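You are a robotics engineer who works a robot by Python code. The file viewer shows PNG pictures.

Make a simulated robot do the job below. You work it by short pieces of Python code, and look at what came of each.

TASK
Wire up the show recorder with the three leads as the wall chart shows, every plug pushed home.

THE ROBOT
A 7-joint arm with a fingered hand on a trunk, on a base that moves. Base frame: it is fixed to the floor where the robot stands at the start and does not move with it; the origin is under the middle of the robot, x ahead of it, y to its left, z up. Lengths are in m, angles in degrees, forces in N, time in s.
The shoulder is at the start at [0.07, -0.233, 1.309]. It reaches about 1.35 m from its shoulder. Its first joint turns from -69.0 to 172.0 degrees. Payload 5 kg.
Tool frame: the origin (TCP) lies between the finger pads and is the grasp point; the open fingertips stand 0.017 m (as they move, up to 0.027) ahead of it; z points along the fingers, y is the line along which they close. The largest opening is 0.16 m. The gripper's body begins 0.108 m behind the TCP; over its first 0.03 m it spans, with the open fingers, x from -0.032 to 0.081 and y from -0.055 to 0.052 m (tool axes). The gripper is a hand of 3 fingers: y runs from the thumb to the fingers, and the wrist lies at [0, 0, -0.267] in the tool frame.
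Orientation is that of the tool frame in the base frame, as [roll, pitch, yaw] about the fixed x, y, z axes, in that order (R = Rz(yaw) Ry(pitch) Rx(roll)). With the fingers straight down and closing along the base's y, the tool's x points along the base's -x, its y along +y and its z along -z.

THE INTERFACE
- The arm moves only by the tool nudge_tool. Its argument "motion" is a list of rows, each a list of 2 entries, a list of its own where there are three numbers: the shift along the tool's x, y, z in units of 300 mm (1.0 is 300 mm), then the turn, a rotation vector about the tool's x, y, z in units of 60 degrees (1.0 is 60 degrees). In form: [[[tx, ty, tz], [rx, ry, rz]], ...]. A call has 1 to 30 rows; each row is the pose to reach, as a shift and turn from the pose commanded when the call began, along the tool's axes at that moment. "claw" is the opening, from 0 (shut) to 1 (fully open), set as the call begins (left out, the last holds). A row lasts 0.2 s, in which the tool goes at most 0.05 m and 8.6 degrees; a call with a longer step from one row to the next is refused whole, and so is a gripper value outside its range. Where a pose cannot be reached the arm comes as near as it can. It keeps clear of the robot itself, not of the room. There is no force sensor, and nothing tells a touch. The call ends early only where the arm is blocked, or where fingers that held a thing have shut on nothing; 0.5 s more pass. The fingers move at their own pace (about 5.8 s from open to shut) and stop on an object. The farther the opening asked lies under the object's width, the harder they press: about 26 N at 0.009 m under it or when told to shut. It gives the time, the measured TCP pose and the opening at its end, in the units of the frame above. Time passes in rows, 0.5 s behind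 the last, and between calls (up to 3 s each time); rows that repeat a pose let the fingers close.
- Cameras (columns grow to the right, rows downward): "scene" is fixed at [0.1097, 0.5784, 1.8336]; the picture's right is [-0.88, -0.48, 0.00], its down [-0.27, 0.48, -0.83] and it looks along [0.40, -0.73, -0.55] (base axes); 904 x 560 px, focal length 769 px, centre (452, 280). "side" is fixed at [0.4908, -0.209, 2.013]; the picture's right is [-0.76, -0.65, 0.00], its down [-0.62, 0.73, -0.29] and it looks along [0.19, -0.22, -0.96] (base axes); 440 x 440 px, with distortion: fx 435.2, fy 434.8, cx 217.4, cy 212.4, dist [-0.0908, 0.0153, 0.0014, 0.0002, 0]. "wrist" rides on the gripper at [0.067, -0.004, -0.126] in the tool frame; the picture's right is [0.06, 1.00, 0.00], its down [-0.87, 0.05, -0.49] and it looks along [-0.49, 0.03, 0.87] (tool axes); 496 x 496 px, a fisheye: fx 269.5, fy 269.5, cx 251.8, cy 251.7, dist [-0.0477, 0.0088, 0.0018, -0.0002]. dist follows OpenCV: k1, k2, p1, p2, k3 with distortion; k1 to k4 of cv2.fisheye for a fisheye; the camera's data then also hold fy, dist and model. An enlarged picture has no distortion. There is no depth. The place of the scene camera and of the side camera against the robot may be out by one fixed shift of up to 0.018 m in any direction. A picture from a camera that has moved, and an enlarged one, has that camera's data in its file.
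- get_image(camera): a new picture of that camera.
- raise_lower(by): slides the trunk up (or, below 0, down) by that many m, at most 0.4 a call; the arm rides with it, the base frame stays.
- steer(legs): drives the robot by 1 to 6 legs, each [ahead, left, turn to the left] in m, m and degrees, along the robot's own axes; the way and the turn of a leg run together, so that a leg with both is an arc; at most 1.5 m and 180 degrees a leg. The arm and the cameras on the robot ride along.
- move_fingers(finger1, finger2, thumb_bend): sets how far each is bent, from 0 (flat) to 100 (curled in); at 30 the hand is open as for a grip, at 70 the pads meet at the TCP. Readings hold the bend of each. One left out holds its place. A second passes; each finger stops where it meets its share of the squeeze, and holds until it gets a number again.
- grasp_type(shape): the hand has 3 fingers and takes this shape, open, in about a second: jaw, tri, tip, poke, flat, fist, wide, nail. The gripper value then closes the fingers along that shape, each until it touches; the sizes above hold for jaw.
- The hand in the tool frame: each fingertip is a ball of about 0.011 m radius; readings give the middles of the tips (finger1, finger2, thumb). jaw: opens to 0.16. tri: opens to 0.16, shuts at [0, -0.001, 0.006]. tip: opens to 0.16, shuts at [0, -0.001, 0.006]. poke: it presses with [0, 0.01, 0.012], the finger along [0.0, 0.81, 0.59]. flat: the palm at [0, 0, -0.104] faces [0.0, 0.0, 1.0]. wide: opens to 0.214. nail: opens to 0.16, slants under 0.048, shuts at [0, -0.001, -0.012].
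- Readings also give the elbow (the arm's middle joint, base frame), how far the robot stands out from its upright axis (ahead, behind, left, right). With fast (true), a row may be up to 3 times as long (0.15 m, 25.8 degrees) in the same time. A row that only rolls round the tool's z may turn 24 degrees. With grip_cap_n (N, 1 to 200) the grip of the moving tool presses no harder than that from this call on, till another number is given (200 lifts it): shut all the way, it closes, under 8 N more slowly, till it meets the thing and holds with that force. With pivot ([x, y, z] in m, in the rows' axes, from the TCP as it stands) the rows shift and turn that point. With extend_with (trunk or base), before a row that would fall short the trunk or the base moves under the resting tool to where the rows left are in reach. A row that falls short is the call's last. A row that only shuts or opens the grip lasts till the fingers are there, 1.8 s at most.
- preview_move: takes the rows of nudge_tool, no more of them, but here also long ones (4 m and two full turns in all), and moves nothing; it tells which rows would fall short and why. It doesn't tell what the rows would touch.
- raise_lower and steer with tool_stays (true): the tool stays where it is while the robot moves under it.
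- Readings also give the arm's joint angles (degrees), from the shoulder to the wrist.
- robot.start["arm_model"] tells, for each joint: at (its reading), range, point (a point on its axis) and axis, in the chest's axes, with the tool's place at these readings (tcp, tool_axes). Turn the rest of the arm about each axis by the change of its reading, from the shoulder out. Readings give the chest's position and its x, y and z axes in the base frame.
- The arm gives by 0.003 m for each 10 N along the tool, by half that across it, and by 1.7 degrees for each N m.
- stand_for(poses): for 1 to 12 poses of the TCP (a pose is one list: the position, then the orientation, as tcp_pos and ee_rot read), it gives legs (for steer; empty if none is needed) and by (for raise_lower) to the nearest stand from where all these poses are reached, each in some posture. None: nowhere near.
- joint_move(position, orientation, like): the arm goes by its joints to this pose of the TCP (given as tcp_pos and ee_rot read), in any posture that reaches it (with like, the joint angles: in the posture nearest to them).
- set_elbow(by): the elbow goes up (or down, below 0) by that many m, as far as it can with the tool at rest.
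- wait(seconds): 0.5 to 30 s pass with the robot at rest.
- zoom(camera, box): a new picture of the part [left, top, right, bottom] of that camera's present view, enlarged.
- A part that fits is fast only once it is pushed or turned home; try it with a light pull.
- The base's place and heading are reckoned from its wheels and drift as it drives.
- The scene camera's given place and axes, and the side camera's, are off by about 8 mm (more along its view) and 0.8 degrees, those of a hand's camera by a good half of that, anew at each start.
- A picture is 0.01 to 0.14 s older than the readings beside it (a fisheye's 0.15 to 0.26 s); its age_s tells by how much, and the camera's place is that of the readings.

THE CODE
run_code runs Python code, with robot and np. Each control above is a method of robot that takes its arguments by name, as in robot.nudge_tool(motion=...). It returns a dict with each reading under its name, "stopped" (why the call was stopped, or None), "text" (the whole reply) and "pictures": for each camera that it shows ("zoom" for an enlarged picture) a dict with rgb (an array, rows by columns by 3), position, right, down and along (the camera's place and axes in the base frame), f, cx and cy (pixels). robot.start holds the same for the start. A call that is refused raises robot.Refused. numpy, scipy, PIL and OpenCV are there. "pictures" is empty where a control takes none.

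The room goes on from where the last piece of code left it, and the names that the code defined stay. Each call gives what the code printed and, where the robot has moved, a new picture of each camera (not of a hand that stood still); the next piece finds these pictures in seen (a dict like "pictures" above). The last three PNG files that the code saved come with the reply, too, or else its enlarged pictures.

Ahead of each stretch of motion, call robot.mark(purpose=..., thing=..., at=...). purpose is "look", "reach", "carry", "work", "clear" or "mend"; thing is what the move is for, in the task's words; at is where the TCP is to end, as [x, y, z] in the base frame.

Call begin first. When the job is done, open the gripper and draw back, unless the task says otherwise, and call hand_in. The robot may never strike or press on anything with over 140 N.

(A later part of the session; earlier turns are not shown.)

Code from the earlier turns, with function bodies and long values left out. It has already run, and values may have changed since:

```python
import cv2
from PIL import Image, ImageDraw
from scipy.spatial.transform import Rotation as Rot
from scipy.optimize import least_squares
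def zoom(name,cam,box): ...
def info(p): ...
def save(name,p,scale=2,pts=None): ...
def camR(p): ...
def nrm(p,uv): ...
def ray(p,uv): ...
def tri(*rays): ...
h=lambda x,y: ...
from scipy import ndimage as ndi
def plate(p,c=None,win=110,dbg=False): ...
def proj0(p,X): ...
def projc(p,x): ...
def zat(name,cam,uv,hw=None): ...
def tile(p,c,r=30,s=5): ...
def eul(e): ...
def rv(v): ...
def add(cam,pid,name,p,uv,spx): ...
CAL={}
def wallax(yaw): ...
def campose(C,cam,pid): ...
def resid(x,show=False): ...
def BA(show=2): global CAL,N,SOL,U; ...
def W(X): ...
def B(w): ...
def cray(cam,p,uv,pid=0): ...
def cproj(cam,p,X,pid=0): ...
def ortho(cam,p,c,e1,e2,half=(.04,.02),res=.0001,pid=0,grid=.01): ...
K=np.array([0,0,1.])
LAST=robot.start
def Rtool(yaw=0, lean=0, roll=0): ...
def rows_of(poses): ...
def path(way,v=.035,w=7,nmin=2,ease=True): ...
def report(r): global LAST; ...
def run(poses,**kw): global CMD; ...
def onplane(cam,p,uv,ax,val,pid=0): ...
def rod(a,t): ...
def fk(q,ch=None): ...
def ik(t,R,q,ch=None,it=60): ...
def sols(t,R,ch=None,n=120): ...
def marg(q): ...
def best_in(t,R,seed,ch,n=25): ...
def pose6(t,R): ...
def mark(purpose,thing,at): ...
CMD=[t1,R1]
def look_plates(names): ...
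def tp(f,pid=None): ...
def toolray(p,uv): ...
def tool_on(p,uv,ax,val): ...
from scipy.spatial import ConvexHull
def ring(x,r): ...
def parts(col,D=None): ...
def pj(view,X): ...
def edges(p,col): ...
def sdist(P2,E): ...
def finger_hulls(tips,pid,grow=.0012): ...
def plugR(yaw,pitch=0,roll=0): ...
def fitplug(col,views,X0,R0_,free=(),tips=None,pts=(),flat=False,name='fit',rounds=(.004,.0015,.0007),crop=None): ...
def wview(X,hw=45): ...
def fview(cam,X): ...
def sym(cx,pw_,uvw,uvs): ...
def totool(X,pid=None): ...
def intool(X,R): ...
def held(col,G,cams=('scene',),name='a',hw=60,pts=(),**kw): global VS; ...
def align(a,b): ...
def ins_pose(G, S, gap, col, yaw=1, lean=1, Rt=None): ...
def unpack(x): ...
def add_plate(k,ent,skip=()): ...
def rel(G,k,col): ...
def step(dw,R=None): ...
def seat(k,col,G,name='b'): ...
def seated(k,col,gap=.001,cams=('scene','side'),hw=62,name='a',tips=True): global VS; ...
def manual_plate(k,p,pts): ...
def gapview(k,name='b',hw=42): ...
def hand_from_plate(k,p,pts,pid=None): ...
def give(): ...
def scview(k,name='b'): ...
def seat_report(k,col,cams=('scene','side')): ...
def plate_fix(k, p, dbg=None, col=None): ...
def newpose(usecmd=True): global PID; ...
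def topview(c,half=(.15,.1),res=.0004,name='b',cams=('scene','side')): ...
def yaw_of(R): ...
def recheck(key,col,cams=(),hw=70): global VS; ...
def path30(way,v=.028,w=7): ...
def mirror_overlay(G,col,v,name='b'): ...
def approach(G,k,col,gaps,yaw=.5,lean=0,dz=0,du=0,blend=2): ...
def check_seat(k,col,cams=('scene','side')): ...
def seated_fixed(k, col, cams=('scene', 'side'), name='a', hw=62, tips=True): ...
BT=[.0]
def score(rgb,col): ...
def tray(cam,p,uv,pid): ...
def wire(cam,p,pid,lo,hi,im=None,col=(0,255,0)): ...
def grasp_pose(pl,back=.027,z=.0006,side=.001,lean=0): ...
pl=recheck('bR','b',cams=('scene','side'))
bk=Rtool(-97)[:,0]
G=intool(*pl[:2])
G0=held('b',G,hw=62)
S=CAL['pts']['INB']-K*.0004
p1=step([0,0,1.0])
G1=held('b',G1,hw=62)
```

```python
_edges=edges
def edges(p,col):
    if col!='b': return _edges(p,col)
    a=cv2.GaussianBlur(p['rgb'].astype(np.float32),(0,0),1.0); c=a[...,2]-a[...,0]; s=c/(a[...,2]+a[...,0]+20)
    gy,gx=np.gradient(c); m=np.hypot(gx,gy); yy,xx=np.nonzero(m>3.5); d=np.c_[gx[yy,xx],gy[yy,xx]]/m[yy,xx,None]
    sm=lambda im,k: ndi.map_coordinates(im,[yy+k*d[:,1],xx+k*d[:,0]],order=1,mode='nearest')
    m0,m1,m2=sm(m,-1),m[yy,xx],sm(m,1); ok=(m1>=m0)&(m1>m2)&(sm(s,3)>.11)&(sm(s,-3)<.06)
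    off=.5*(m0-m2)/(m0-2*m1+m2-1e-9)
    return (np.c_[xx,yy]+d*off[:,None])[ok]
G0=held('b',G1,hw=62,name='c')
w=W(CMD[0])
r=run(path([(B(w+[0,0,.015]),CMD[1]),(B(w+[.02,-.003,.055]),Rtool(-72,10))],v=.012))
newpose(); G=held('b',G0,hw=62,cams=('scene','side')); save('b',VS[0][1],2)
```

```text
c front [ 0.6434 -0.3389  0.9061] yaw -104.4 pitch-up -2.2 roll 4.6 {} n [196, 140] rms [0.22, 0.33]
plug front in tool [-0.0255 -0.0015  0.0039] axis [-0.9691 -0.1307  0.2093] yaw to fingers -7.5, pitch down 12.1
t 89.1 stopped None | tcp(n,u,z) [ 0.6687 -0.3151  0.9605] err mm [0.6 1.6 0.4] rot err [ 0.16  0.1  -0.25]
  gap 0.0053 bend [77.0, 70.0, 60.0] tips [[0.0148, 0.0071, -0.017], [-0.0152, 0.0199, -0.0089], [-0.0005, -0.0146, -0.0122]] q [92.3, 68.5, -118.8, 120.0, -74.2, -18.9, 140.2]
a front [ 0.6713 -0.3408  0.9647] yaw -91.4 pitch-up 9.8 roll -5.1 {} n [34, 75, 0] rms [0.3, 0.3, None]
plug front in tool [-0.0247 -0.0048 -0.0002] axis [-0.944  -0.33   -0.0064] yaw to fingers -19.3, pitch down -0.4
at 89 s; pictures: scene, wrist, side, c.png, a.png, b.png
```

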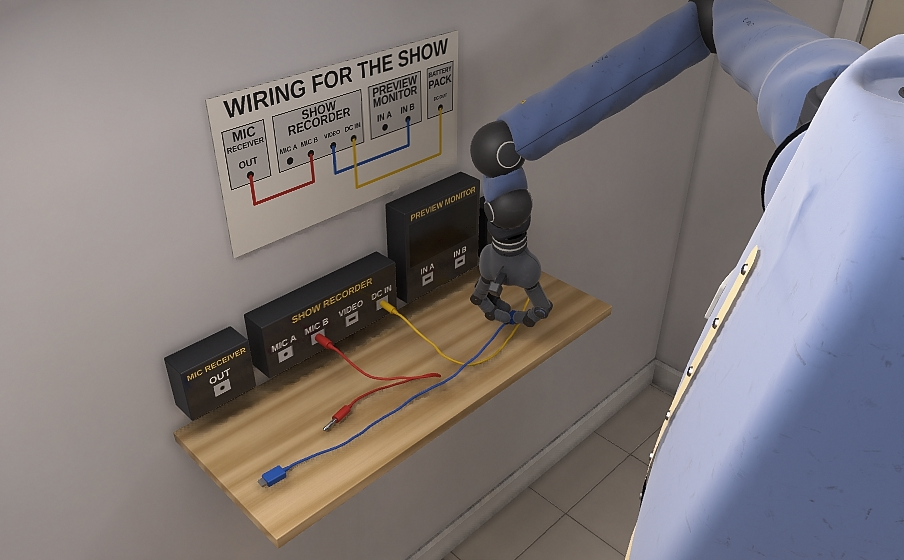

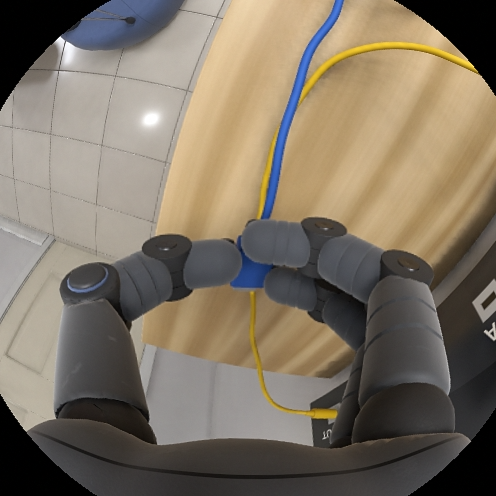

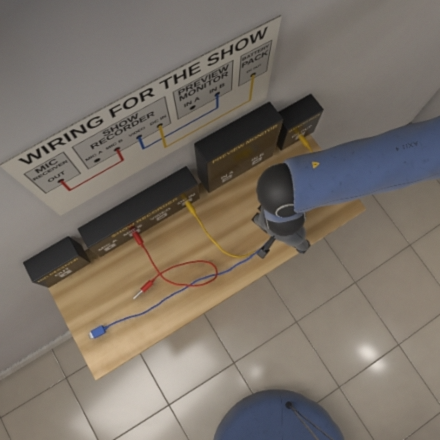

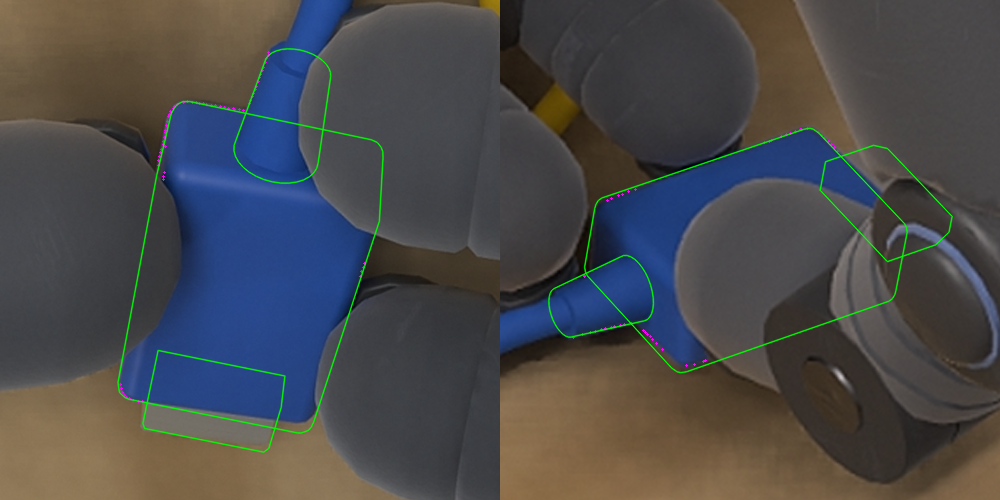

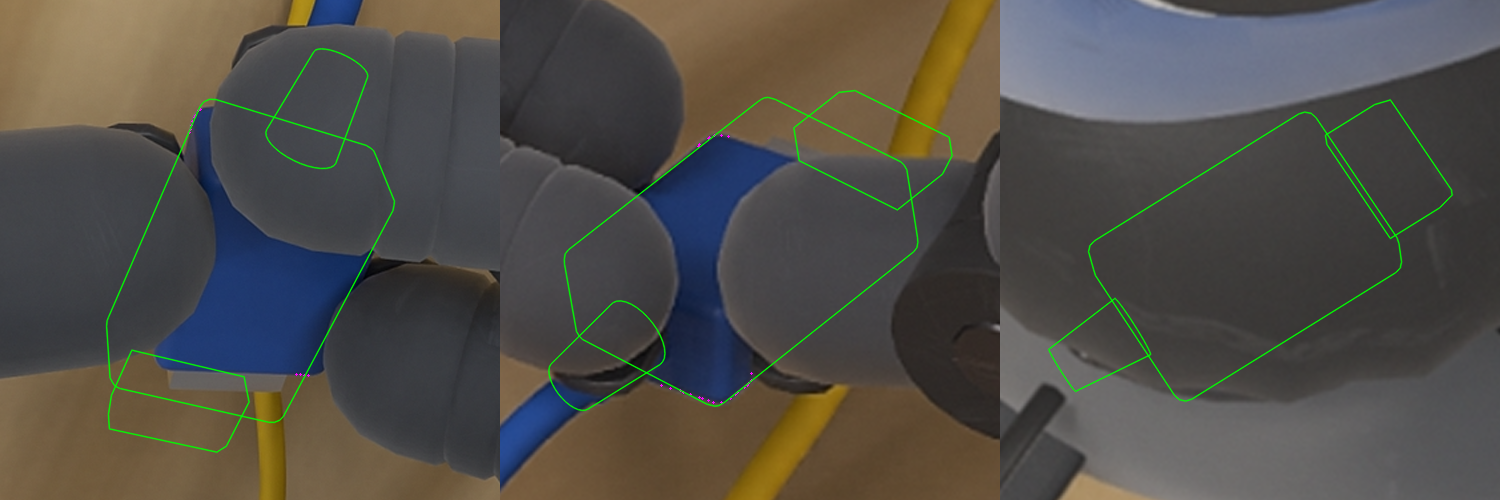

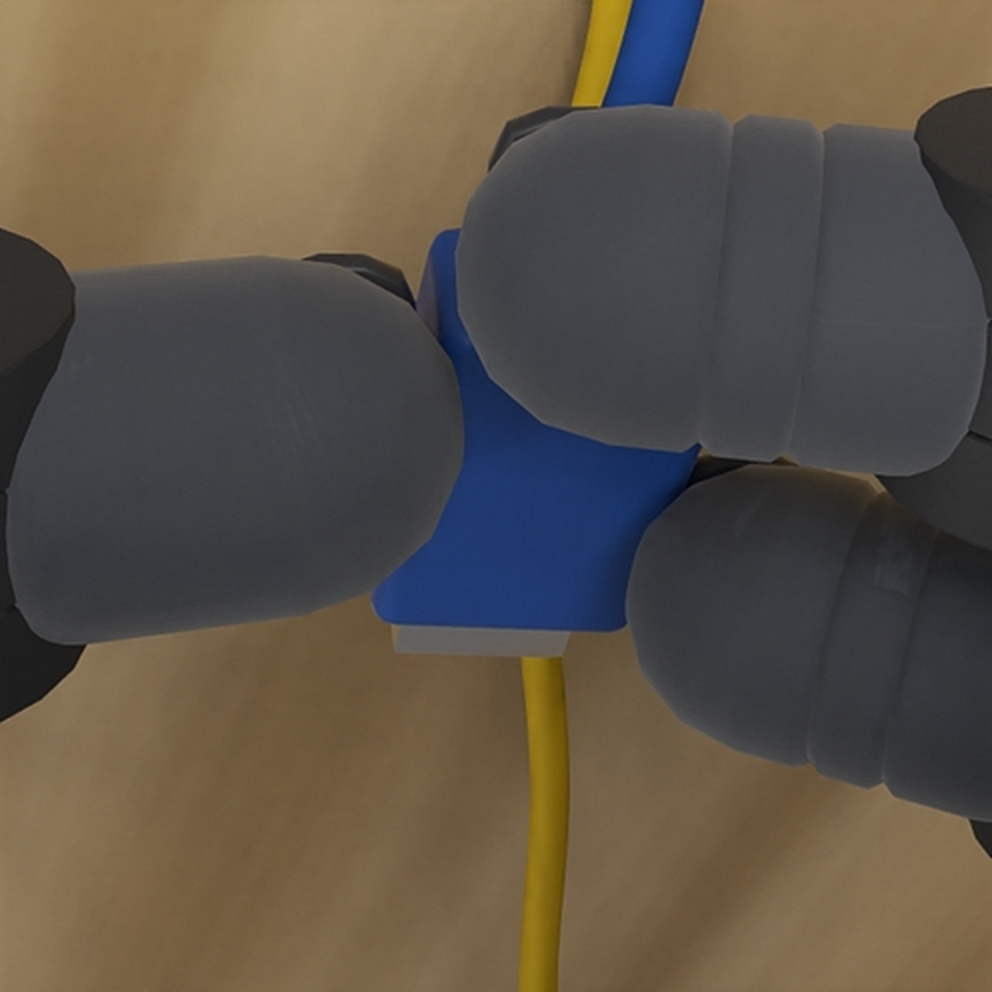

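```python
def crop_show(p,box,s,name,g=.6):
    x0,y0,x1,y1=box
    Image.fromarray((255*(p['rgb'][y0:y1,x0:x1]/255.)**g).astype(np.uint8)).resize(((x1-x0)*s,(y1-y0)*s),Image.BICUBIC).save(name+'.png')
pts=[(0,(.009,-.0067,.00125),h(397,653),30),(0,(.009,.0067,.00125),h(562,657),30),(0,(-.0006,-.0098,.0055),h(375,618),20),(0,(-.0314,-.0098,-.0055),h(440,233),20),(0,(-.0314,-.0098,.0055),h(456,343),10)]
Ginit=(G0[0]+[.001,.001,.002],G0[1]@rv([np.radians(-20),0,0]))
G=held('b',Ginit,hw=62,cams=('scene',),pts=[],rounds=(.002,))
crop_show(VS[1][1],(332,160,572,400),4,'b'); crop_show(VS[0][1],(0,0,496,496),2,'c')
```

```text
a front [ 0.6772 -0.3405  0.9572] yaw -79.9 pitch-up -4.5 roll -5.7 {} n [36, 87] rms [0.39, 0.19]
plug front in tool [-0.0249  0.0009  0.0074] axis [-0.9587 -0.1385  0.2485] yaw to fingers -8.0, pitch down 14.4
at 89 s; pictures: a.png, b.png, c.png
```

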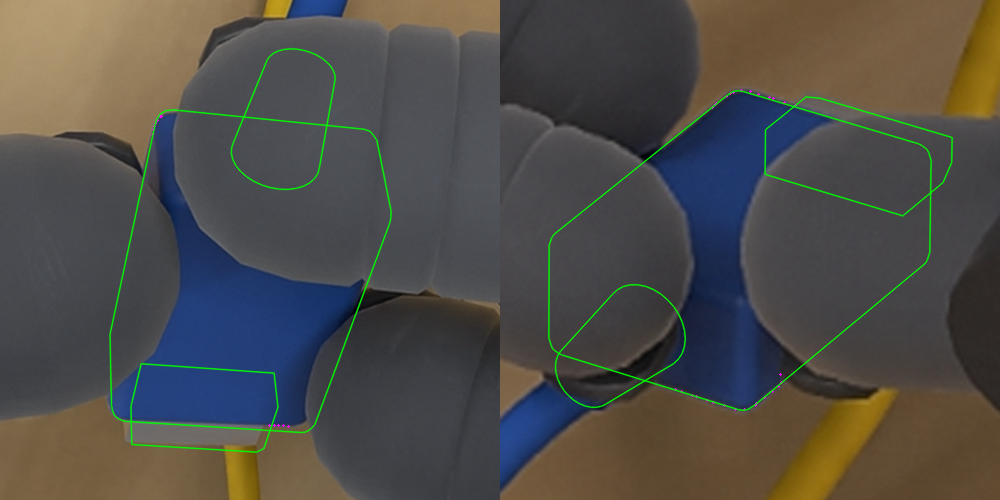

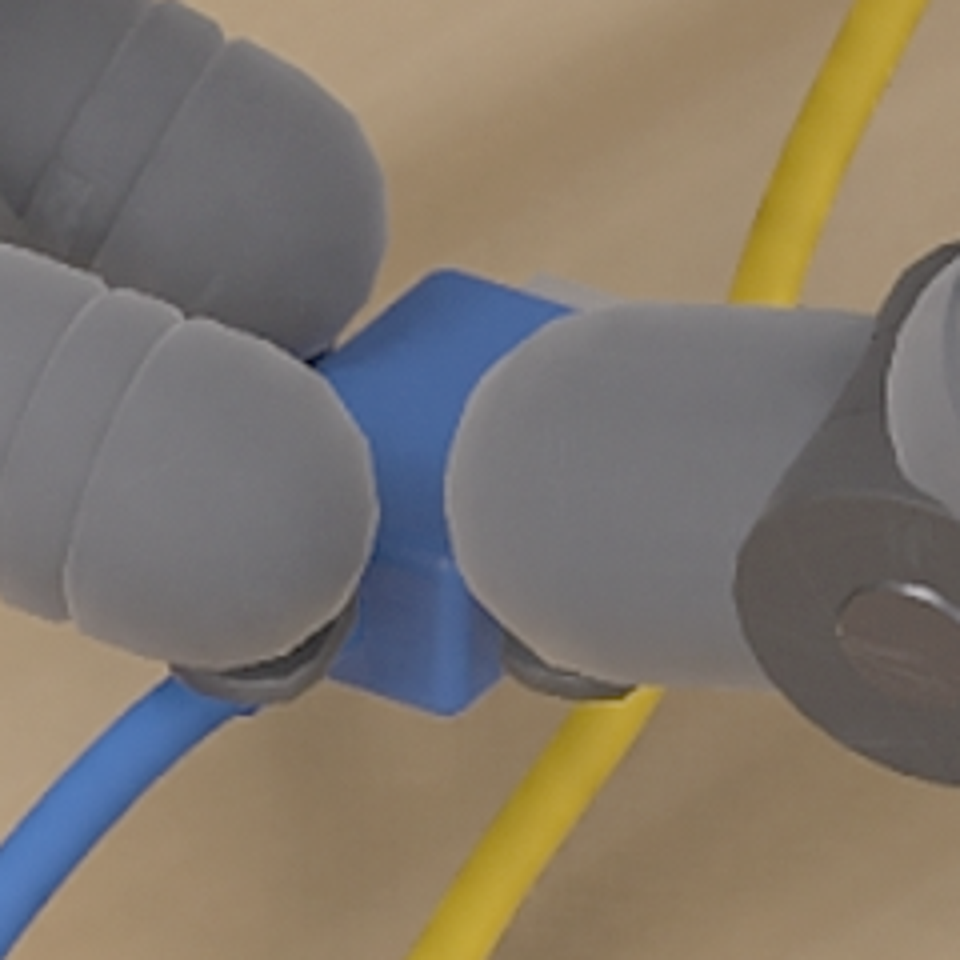

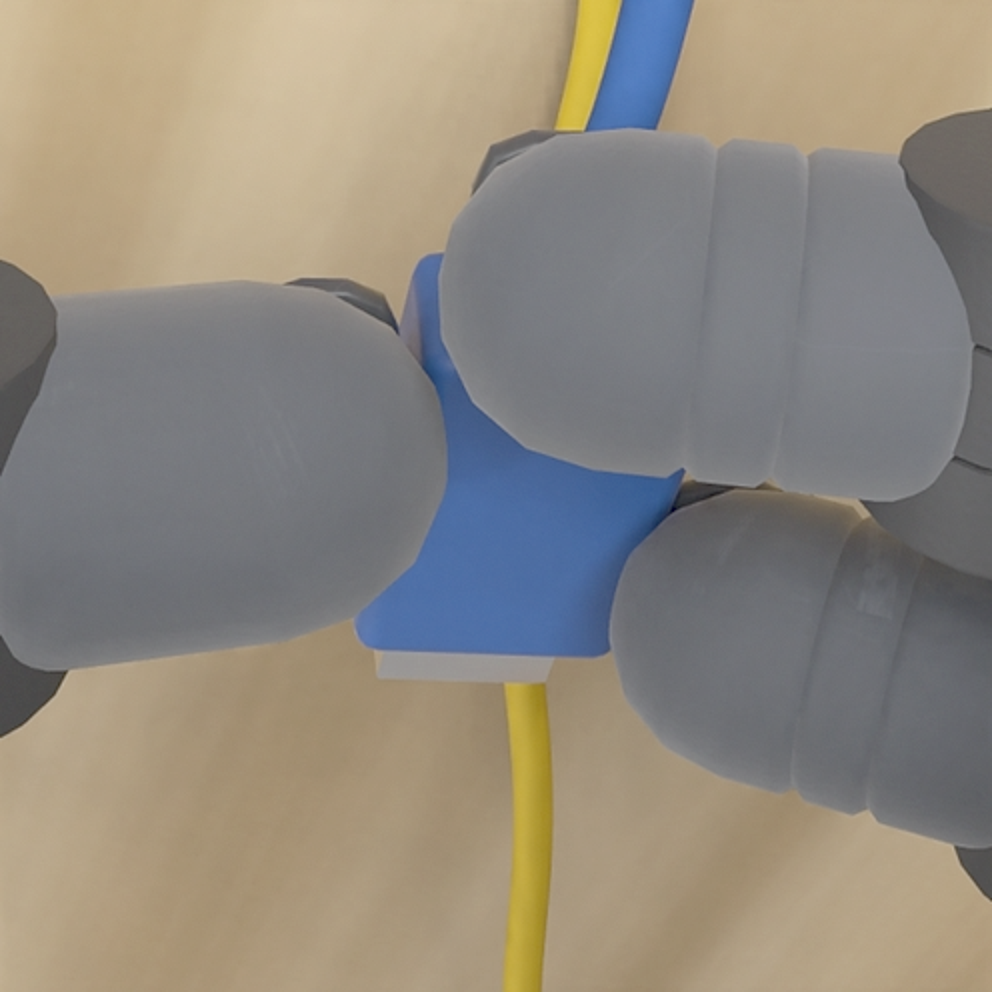

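```python
def mfit(col,views,G,keys=(),sil=(),name='a',prior=None):
    t,Rt=CAL['pose'][PID]; PP=parts(col)
    sc=[np.linalg.norm(campose(CAL,v[0],v[2])[0]-t)/v[1]['f'] for v in views]
    def mod(x): return G[0]+x[:3],G[1]@rv(x[3:6]*30)
    def wp(x,vi,loc):
        g,R=mod(x); return t+(g+np.atleast_2d(loc)@R.T)@Rt.T+(x[6:9] if views[vi][0]!='wrist' else 0)
    def f(x):
        r=[]
        for vi,loc,uv in keys: r+=list((pj(views[vi],wp(x,vi,loc))[0]-uv)*sc[vi]/.0003)
        for vi,pi,uv in sil: r+=list(sdist(pj(views[vi],wp(x,vi,PP[pi])),np.array([uv]))*sc[vi]/(.0001 if views[vi][0]=='wrist' else .00015))
        return np.r_[r,x[6:9]/.0005,x[:6]/(prior or .02)]
    s=least_squares(f,np.zeros(9),x_scale=1e-3); x=s.x; T=[]
    sd=np.sqrt(np.diag(np.linalg.inv(s.jac.T@s.jac)))
    for vi,v in enumerate(views):
        ps=[wp(x,vi,q) for q in PP]; allp=pj(v,np.vstack(ps)); c=(allp.max(0)+allp.min(0))/2; k=350/((allp.max(0)-allp.min(0)).max()*.6)
        M=np.array([[k,0,350-k*c[0]],[0,k,350-k*c[1]]]); im=cv2.warpAffine((255*(v[1]['rgb']/255.)**.6).astype(np.uint8),M,(700,700),flags=cv2.INTER_CUBIC)
        for q in ps:
            q2=pj(v,q); q2=q2[ConvexHull(q2).vertices]*k+M[:,2]; cv2.polylines(im,[np.round(q2*16).astype(np.int32)],True,(0,255,0),1,cv2.LINE_AA,4)
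        T.append(im)
    Image.fromarray(np.hstack(T)).save(name+'.png')
    g,R=mod(x); e=Rot.from_matrix(np.diag([-1,1,-1])@R).as_euler('xyz',degrees=True)
    print('front',g,'roll,pitch-down,yaw',e.round(1),'+-',(sd[:3]*1000).round(1),np.degrees(sd[3:6]*30).round(1),'cost',round(s.cost,1),'hand off',(x[6:9]*1000).round(1))
    return g,R
c4=lambda x,y:(332+(x+.5)/4-.5,160+(y+.5)/4-.5)
keys=[(0,(.009,-.0067,.00125),h(381,679)),(0,(.009,.0067,.00125),h(546,683)),(1,(.009,.0067,.00125),c4(541,274)),(1,(-.0313,-.0097,.0056),c4(443,562)),(0,(-.0313,-.0097,.0056),h(440,368))]
sil=[(0,0,h(*a)) for a in [(400,651),(480,653),(580,656),(356,630),(402,320),(411,280),(434,253),(678,492),(367,648)]]+[(0,2,h(*a)) for a in [(400,680),(530,683)]]+[(1,0,c4(*a)) for a in [(360,336),(420,283),(447,268),(480,277),(555,304),(350,686),(420,711),(445,716),(485,691)]]+[(1,1,c4(248,714))]
G=mfit('b',VS,G,keys,sil)
for g in (.016,0):
    t,R=ins_pose(G,S,g,'b',0,0); print(W(t),'tool z',W(R[:,2]),'tool y',W(R[:,1]))
for nm,pt,rad in (('f2',LAST['fingertips'][1],.0105),('thumb knuckle',[0,-.064,-.056],.017),('box',[-.049,-.006,-.1255],0),('palm',[-.033,-.05,-.104],0)): print(nm,'clear mm',round((CAL['n']-(t+R@np.array(pt))@N-rad)*1000,1))
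```

```text
front [-0.0259  0.0007  0.0092] roll,pitch-down,yaw [-8.8 13.9 -8.5] +- [0.3 0.1 0.4] [0.5 0.2 0.2] cost 28.5 hand off [ 0.7 -0.1  0.5]
[ 0.8091 -0.368   0.9865] tool z [ 0.2402  0.1481 -0.9594] tool y [-0.1442  0.9828  0.1156]
[ 0.8251 -0.368   0.9865] tool z [ 0.2402  0.1481 -0.9594] tool y [-0.1442  0.9828  0.1156]
f2 clear mm 6.9
thumb knuckle clear mm 14.2
box clear mm 9.2
palm clear mm 13.0
at 89 s; pictures: a.png
```

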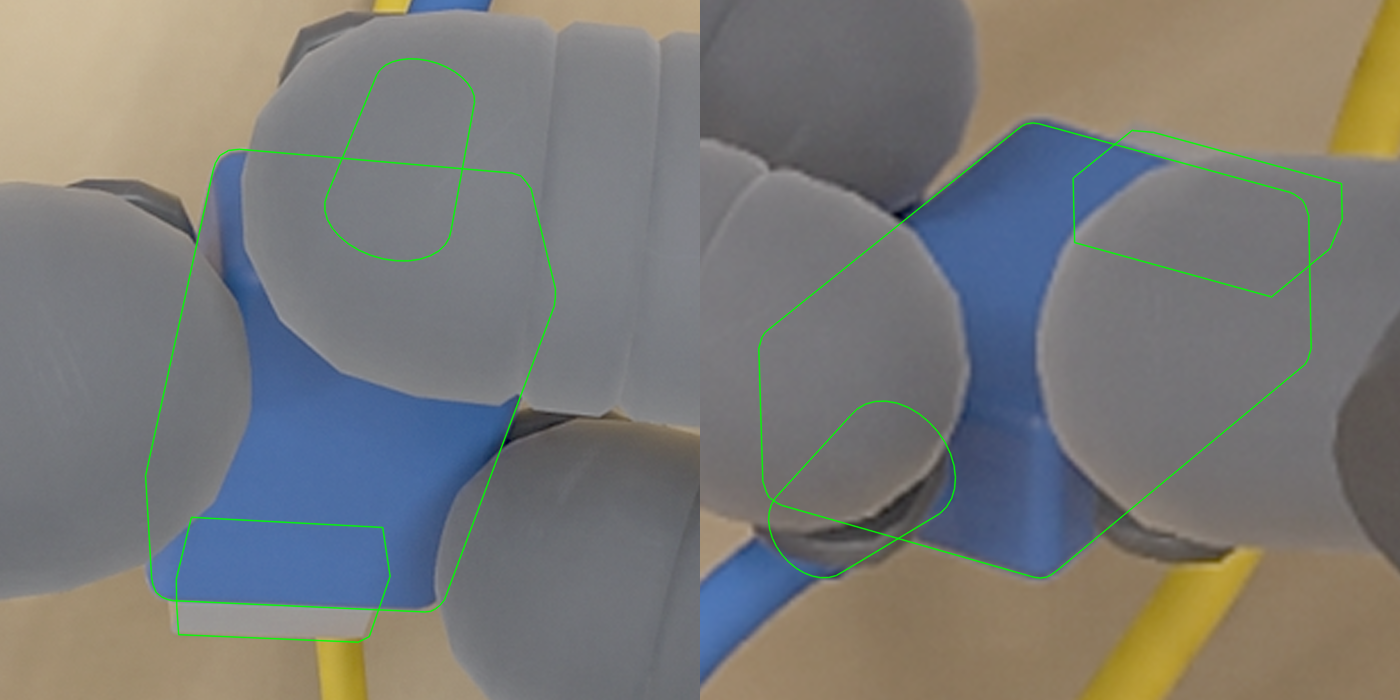

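```python
G0=G; VB0=VS[0]
pre=ins_pose(G0,S,.017,'b',0,0)
way=[(B([.73,-.345,.99]),Rtool(-30,12,-4)),(pre[0]-N*.02+U*.002,pre[1]@rv([0,0,np.radians(6)])),pre]
ps=path30(way,w=6); pv=robot.preview_move(motion=rows_of(ps))['text']; print(len(ps),pv); assert 'every row' in pv
print(robot.preview_move(motion=rows_of(way+[(pre[0]+N*.03,pre[1])]))['text'])
r=run(ps); newpose(); give()
v=wview(CAL['pts']['INB'],50); plate_fix('INB',v[1])
c=tp(G0[0]); VS=[wview(c,62),fview('scene',c-N*.014),fview('side',c-N*.014)]
rel(G0,'INB','b'); mirror_overlay(G0,'b',VS[0]); _=mfit('b',VS[1:],G0)
```

```text
17 every row is in reach
fingertips at the last pose, as now bent (base frame): [[0.643, -0.585, 1.0], [0.675, -0.578, 1.001], [0.655, -0.609, 0.996]]
every row is in reach
fingertips at the last pose, as now bent (base frame): [[0.671, -0.594, 1.0], [0.704, -0.587, 1.001], [0.683, -0.618, 0.996]]
t 92.9 stopped None | tcp(n,u,z) [ 0.8082 -0.3684  0.9873] err mm [ 0.1 -0.4  0.8] rot err [0.05 0.08 0.31]
  gap 0.0052 bend [77.0, 70.0, 60.0] tips [[0.0148, 0.0071, -0.017], [-0.0152, 0.0193, -0.0087], [-0.0002, -0.0151, -0.011]] q [95.9, 79.9, -118.6, 107.7, -51.7, -9.4, 34.5]
cmd - fk (mm) [ 4.2 -4.6 -9.5] chest [ 0.0062 -0.0083  1.5046]
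plate fix mm [-1.8  0.6  0.1] edges [35  9 39 25] med res px 0.22 | hand - cmd [-1.8  0.5  0.3]
tip - socket (n,u,z) mm [-9.8  0.4 -0.2] front [-18.8   0.4  -0.1]
front [-0.0259  0.0007  0.0092] roll,pitch-down,yaw [-8.8 13.9 -8.5] +- [20. 20. 20.] [34.4 34.4 34.4] cost 0.0 hand off [0. 0. 0.]
at 93 s; pictures: scene, wrist, side, b.png, a.png
```

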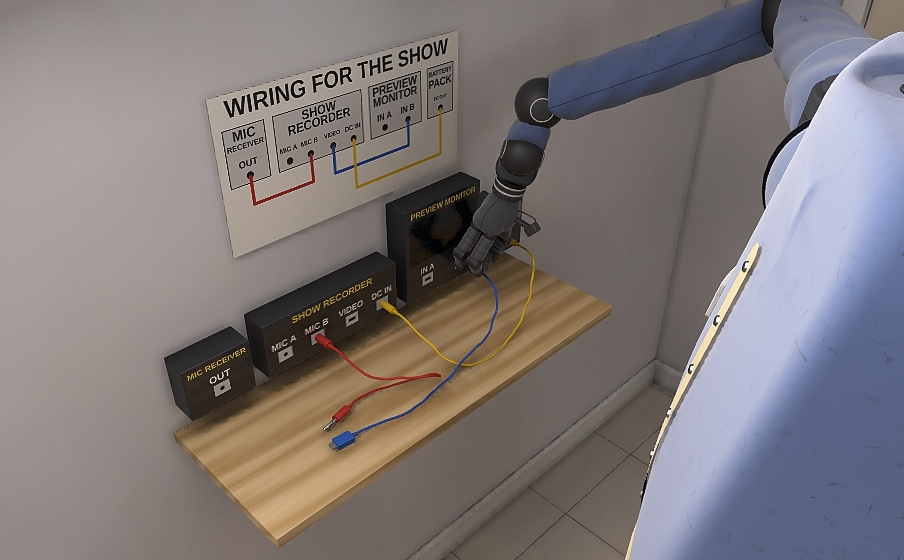

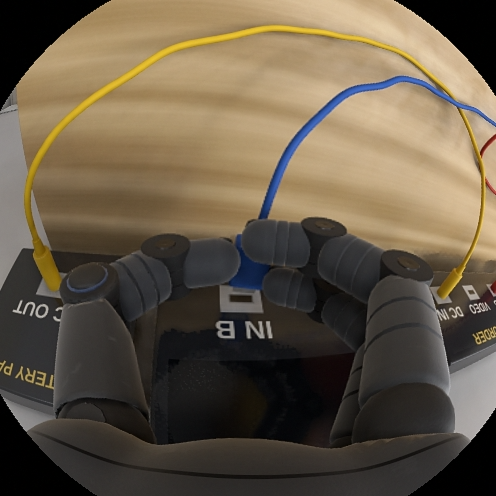

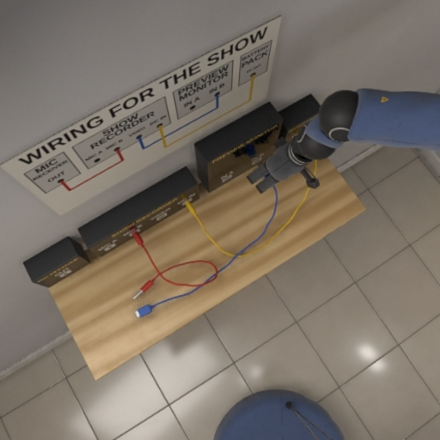

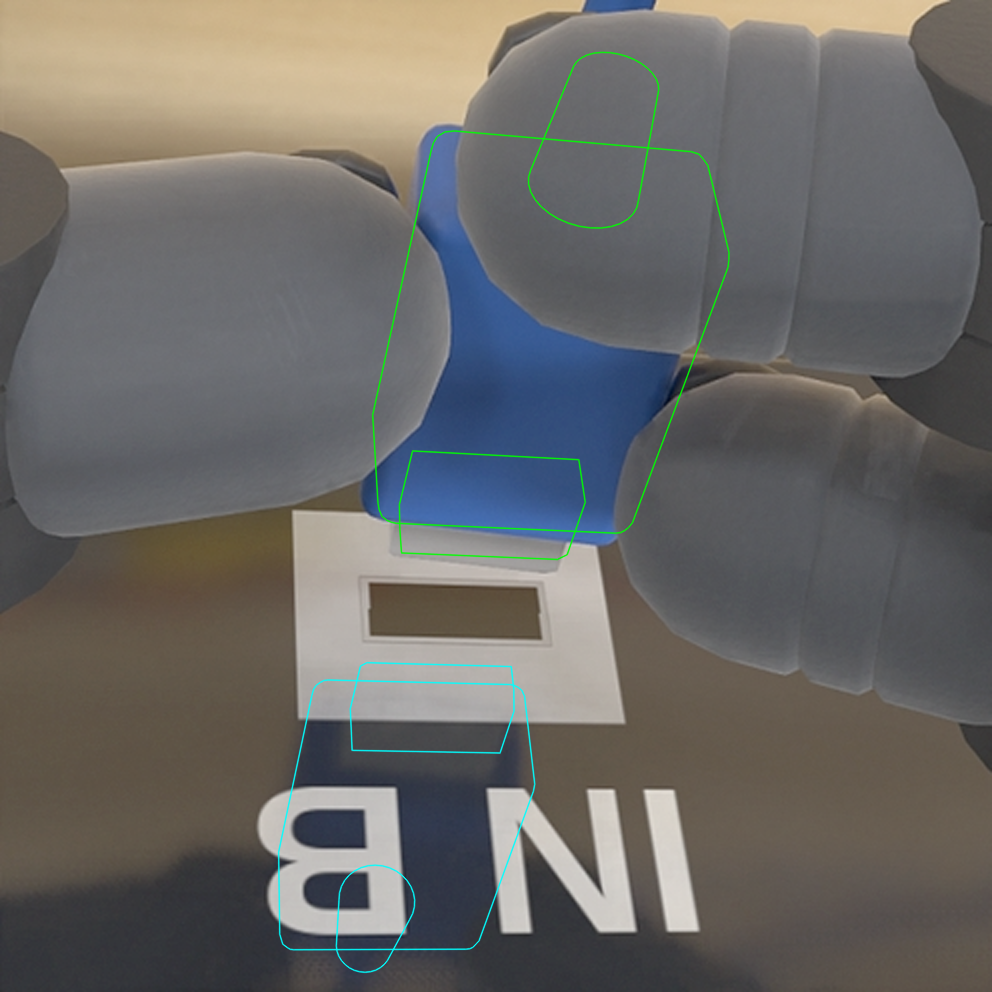

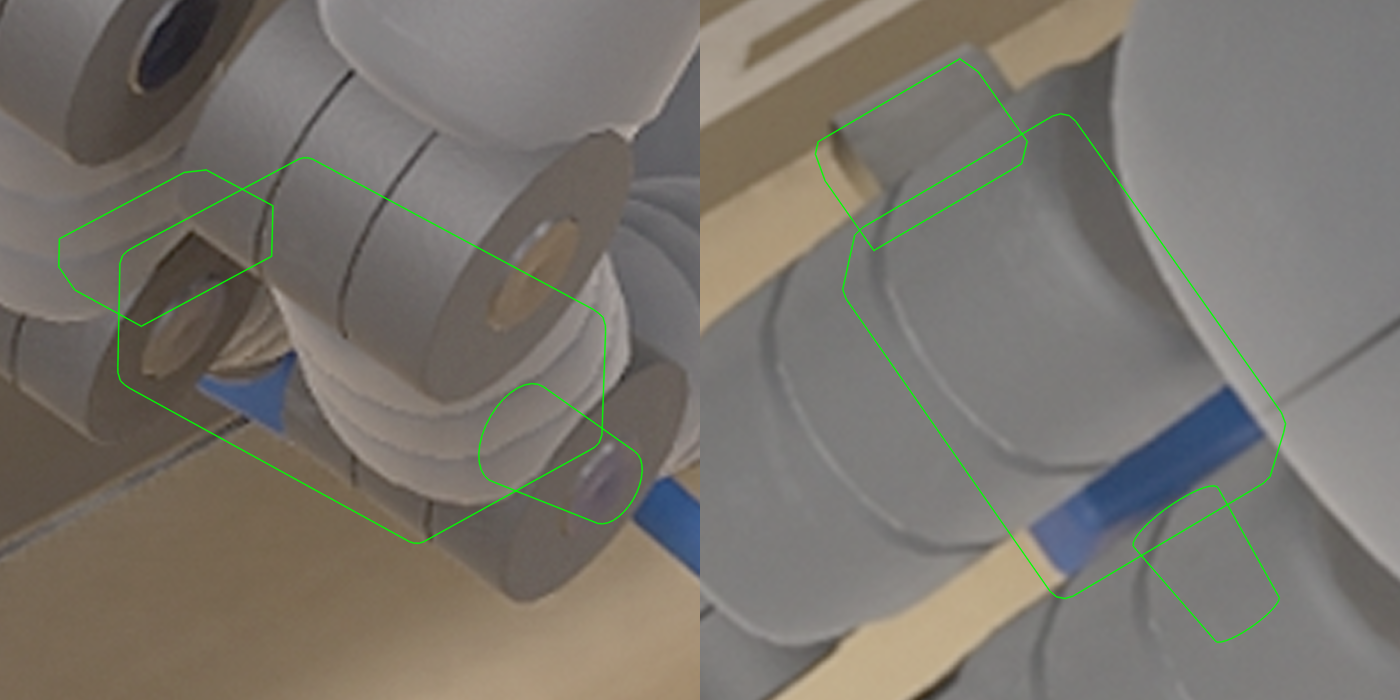

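```python
crop_show(VS[2][1],(130,120,290,280),6,'a'); crop_show(VS[1][1],(332,160,572,400),4,'b'); crop_show(VS[0][1],(130,50,370,390),4,'c')
```

```text
at 93 s; pictures: a.png, b.png, c.png
```

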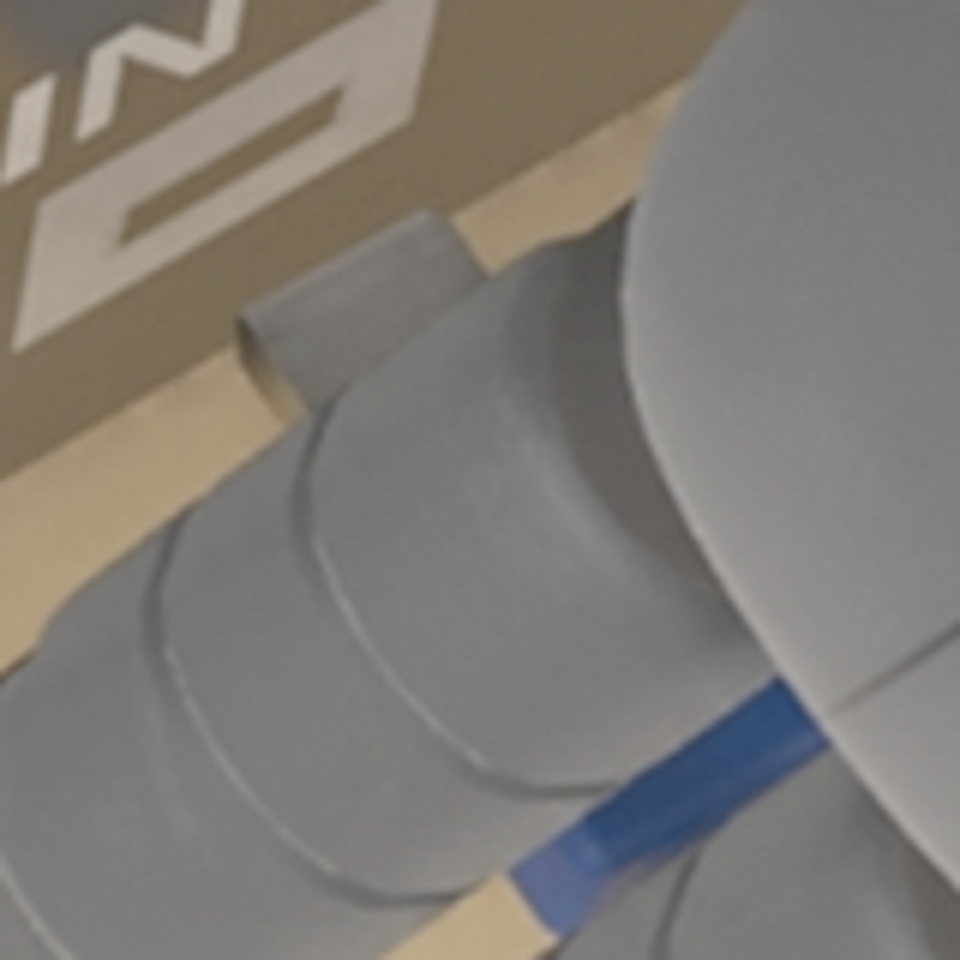

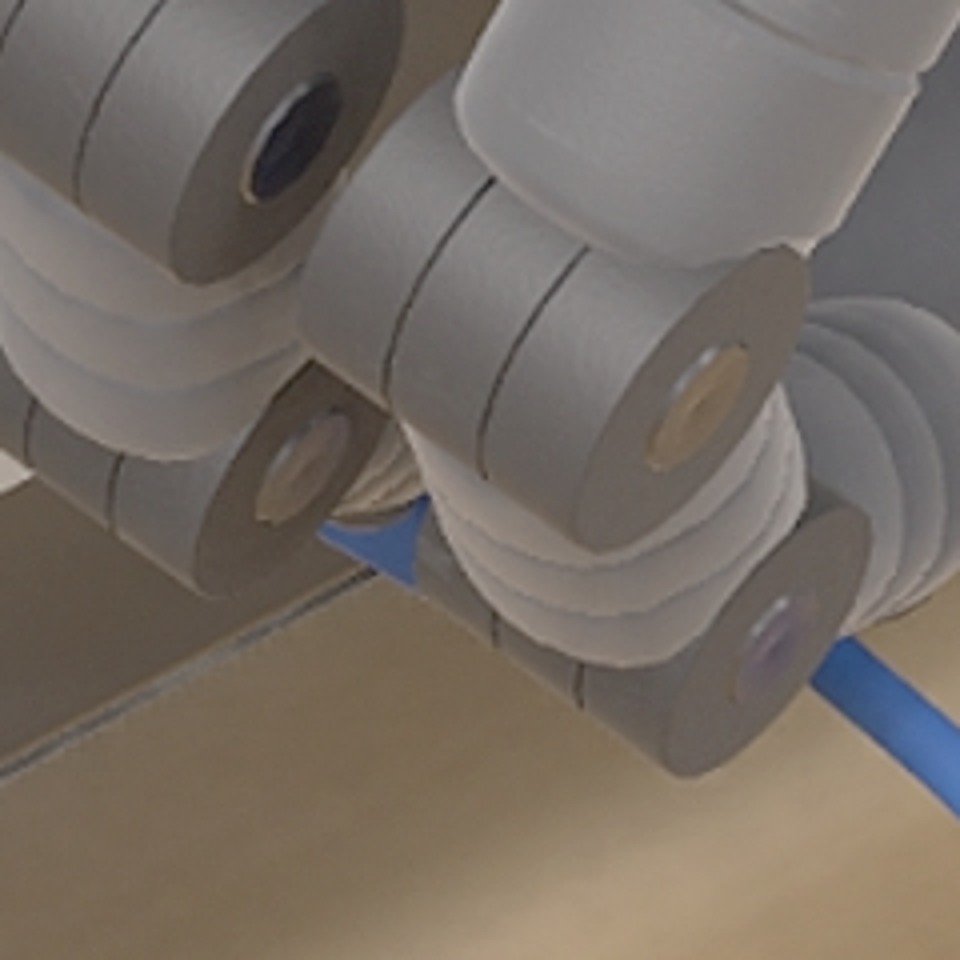

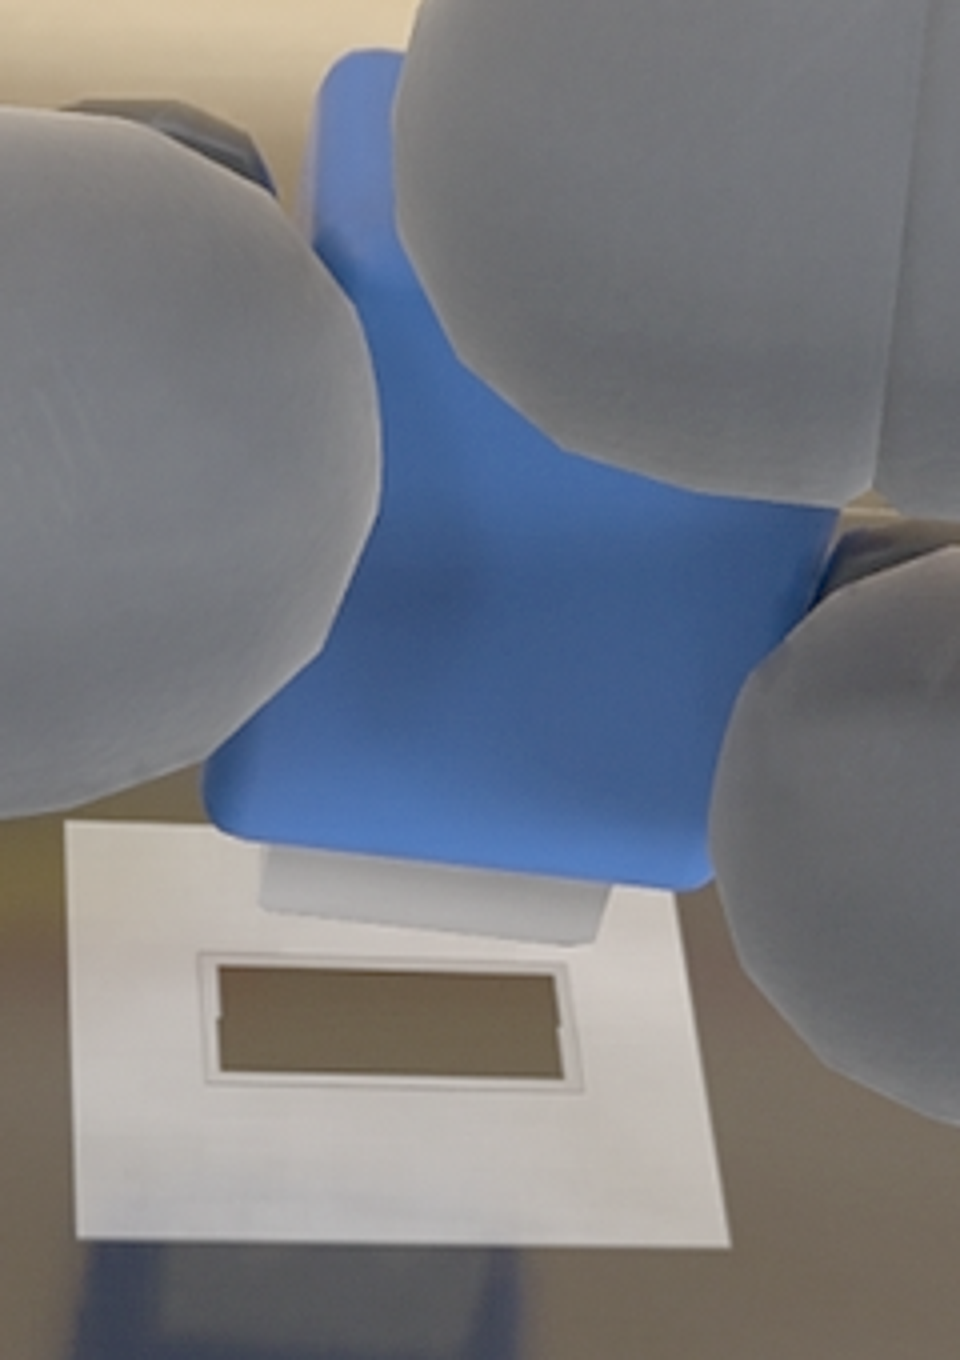

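```python
def cc(x0,y0,s): return lambda x,y:(x0+(x+.5)/s-.5,y0+(y+.5)/s-.5)
cw=cc(130,50,4); cs=cc(130,120,6)
sil=[(0,0,cw(*a)) for a in [(260,841),(450,865),(660,890),(203,795),(205,770),(218,826),(301,215),(314,110),(335,62),(378,47),(400,51),(838,515),(815,600),(705,884)]]+[(0,2,cw(*a)) for a in [(290,912),(420,927),(570,945),(263,870),(604,905)]]
sil+=[(1,0,c4(*a)) for a in [(325,541),(405,585)]]+[(2,2,cs(*a)) for a in [(280,295),(400,226),(470,245),(258,385),(280,420)]]+[(2,0,cs(*a)) for a in [(515,880),(548,927)]]
keys=[(2,(-.0313,.0097,.0056),cs(597,857))]
G=mfit('b',VS,G0,keys,sil); rel(G,'INB','b')
t,Rt=CAL['pose'][PID]; e=Rot.from_matrix(np.array([N,U,K])@Rt@G[1]).as_euler('xyz',degrees=True); print('plug in wall frame roll,pitch-down,yaw',e.round(1))
mirror_overlay(G,'b',VS[0])
```

```text
front [-0.0257 -0.      0.008 ] roll,pitch-down,yaw [-2.7 12.9 -7.9] +- [0.2 0.  0.2] [0.4 0.2 0.1] cost 8.4 hand off [ 0.5 -0.5  0.6]
tip - socket (n,u,z) mm [-10.1  -0.5   1. ] front [-19.1  -0.5   0.8]
plug in wall frame roll,pitch-down,yaw [ 5.9 -1.   0.3]
at 93 s; pictures: b.png
```

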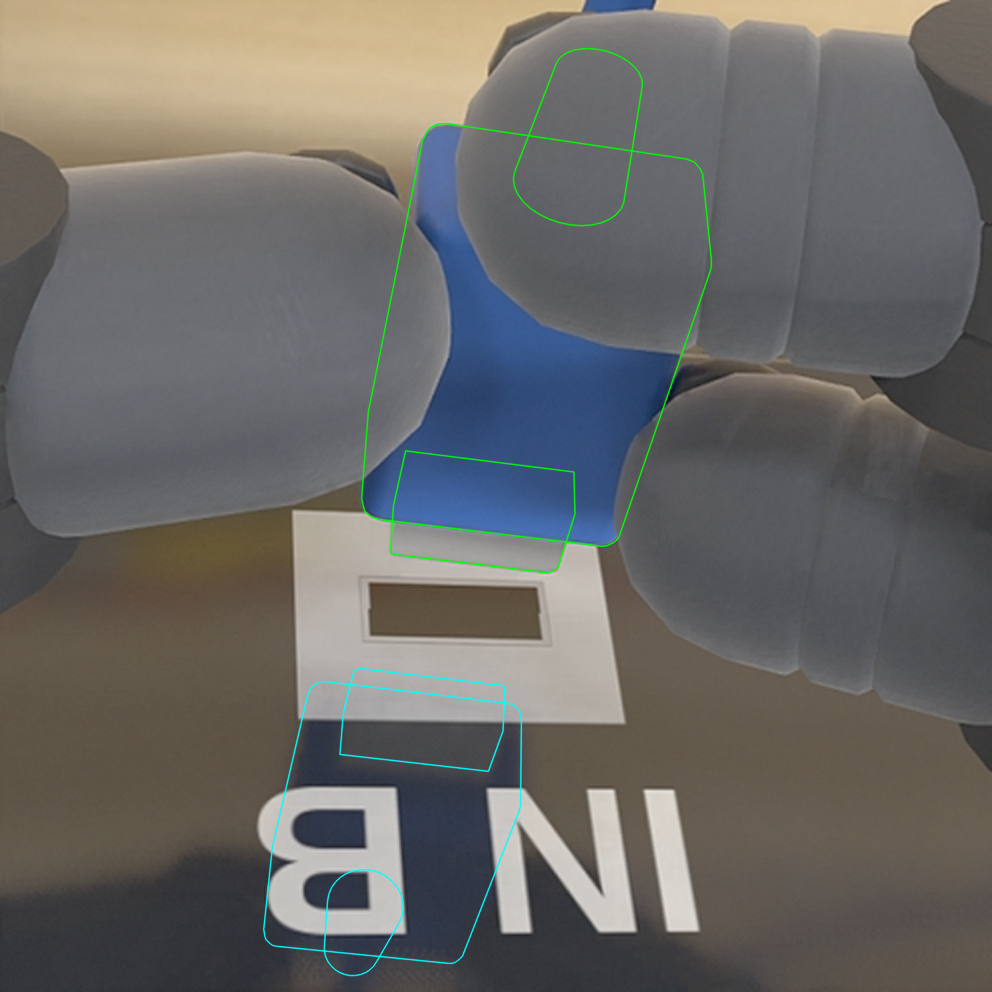

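```python
ps=approach(G,'INB','b',[17,14,11],yaw=0,lean=0,blend=3)
mark('work','blue plug into IN B',ps[-1][0]+N*.011)
r=run(ps); newpose(); give()
c=tp(G[0]); VS=[wview(c,62),fview('scene',c-N*.014),fview('side',c-N*.014)]
plate_fix('INB',VS[0][1]); rel(G,'INB','b'); mirror_overlay(G,'b',VS[0]); _=mfit('b',VS[1:],G); crop_show(VS[0][1],(130,150,370,390),4,'c')
```

```text
shift mm [ 8.1  0.9 -0.4] turn [ 5.7  1.8 -0.9]
t 93.8 stopped None | tcp(n,u,z) [ 0.816  -0.3668  0.9861] err mm [-0.3  0.3 -0. ] rot err [-0.1  -0.03 -0.14]
  gap 0.0052 bend [77.0, 70.0, 60.0] tips [[0.0148, 0.0071, -0.017], [-0.0152, 0.0193, -0.0087], [-0.0002, -0.0151, -0.011]] q [96.2, 76.2, -118.5, 107.1, -56.8, -12.8, 37.2]
cmd - fk (mm) [  4.9  -6.5 -10. ] chest [ 0.0075 -0.007   1.5043]
plate fix mm [-2.   0.2  0.7] edges [29  0 31  9] med res px 0.32 | hand - cmd [-2.   0.3  0.6]
tip - socket (n,u,z) mm [-2.3 -0.   0. ] front [-11.3  -0.   -0. ]
front [-0.0257 -0.      0.008 ] roll,pitch-down,yaw [-2.7 12.9 -7.9] +- [20. 20. 20.] [34.4 34.4 34.4] cost 0.0 hand off [0. 0. 0.]
at 94 s; pictures: scene, wrist, side, b.png, a.png, c.png
```

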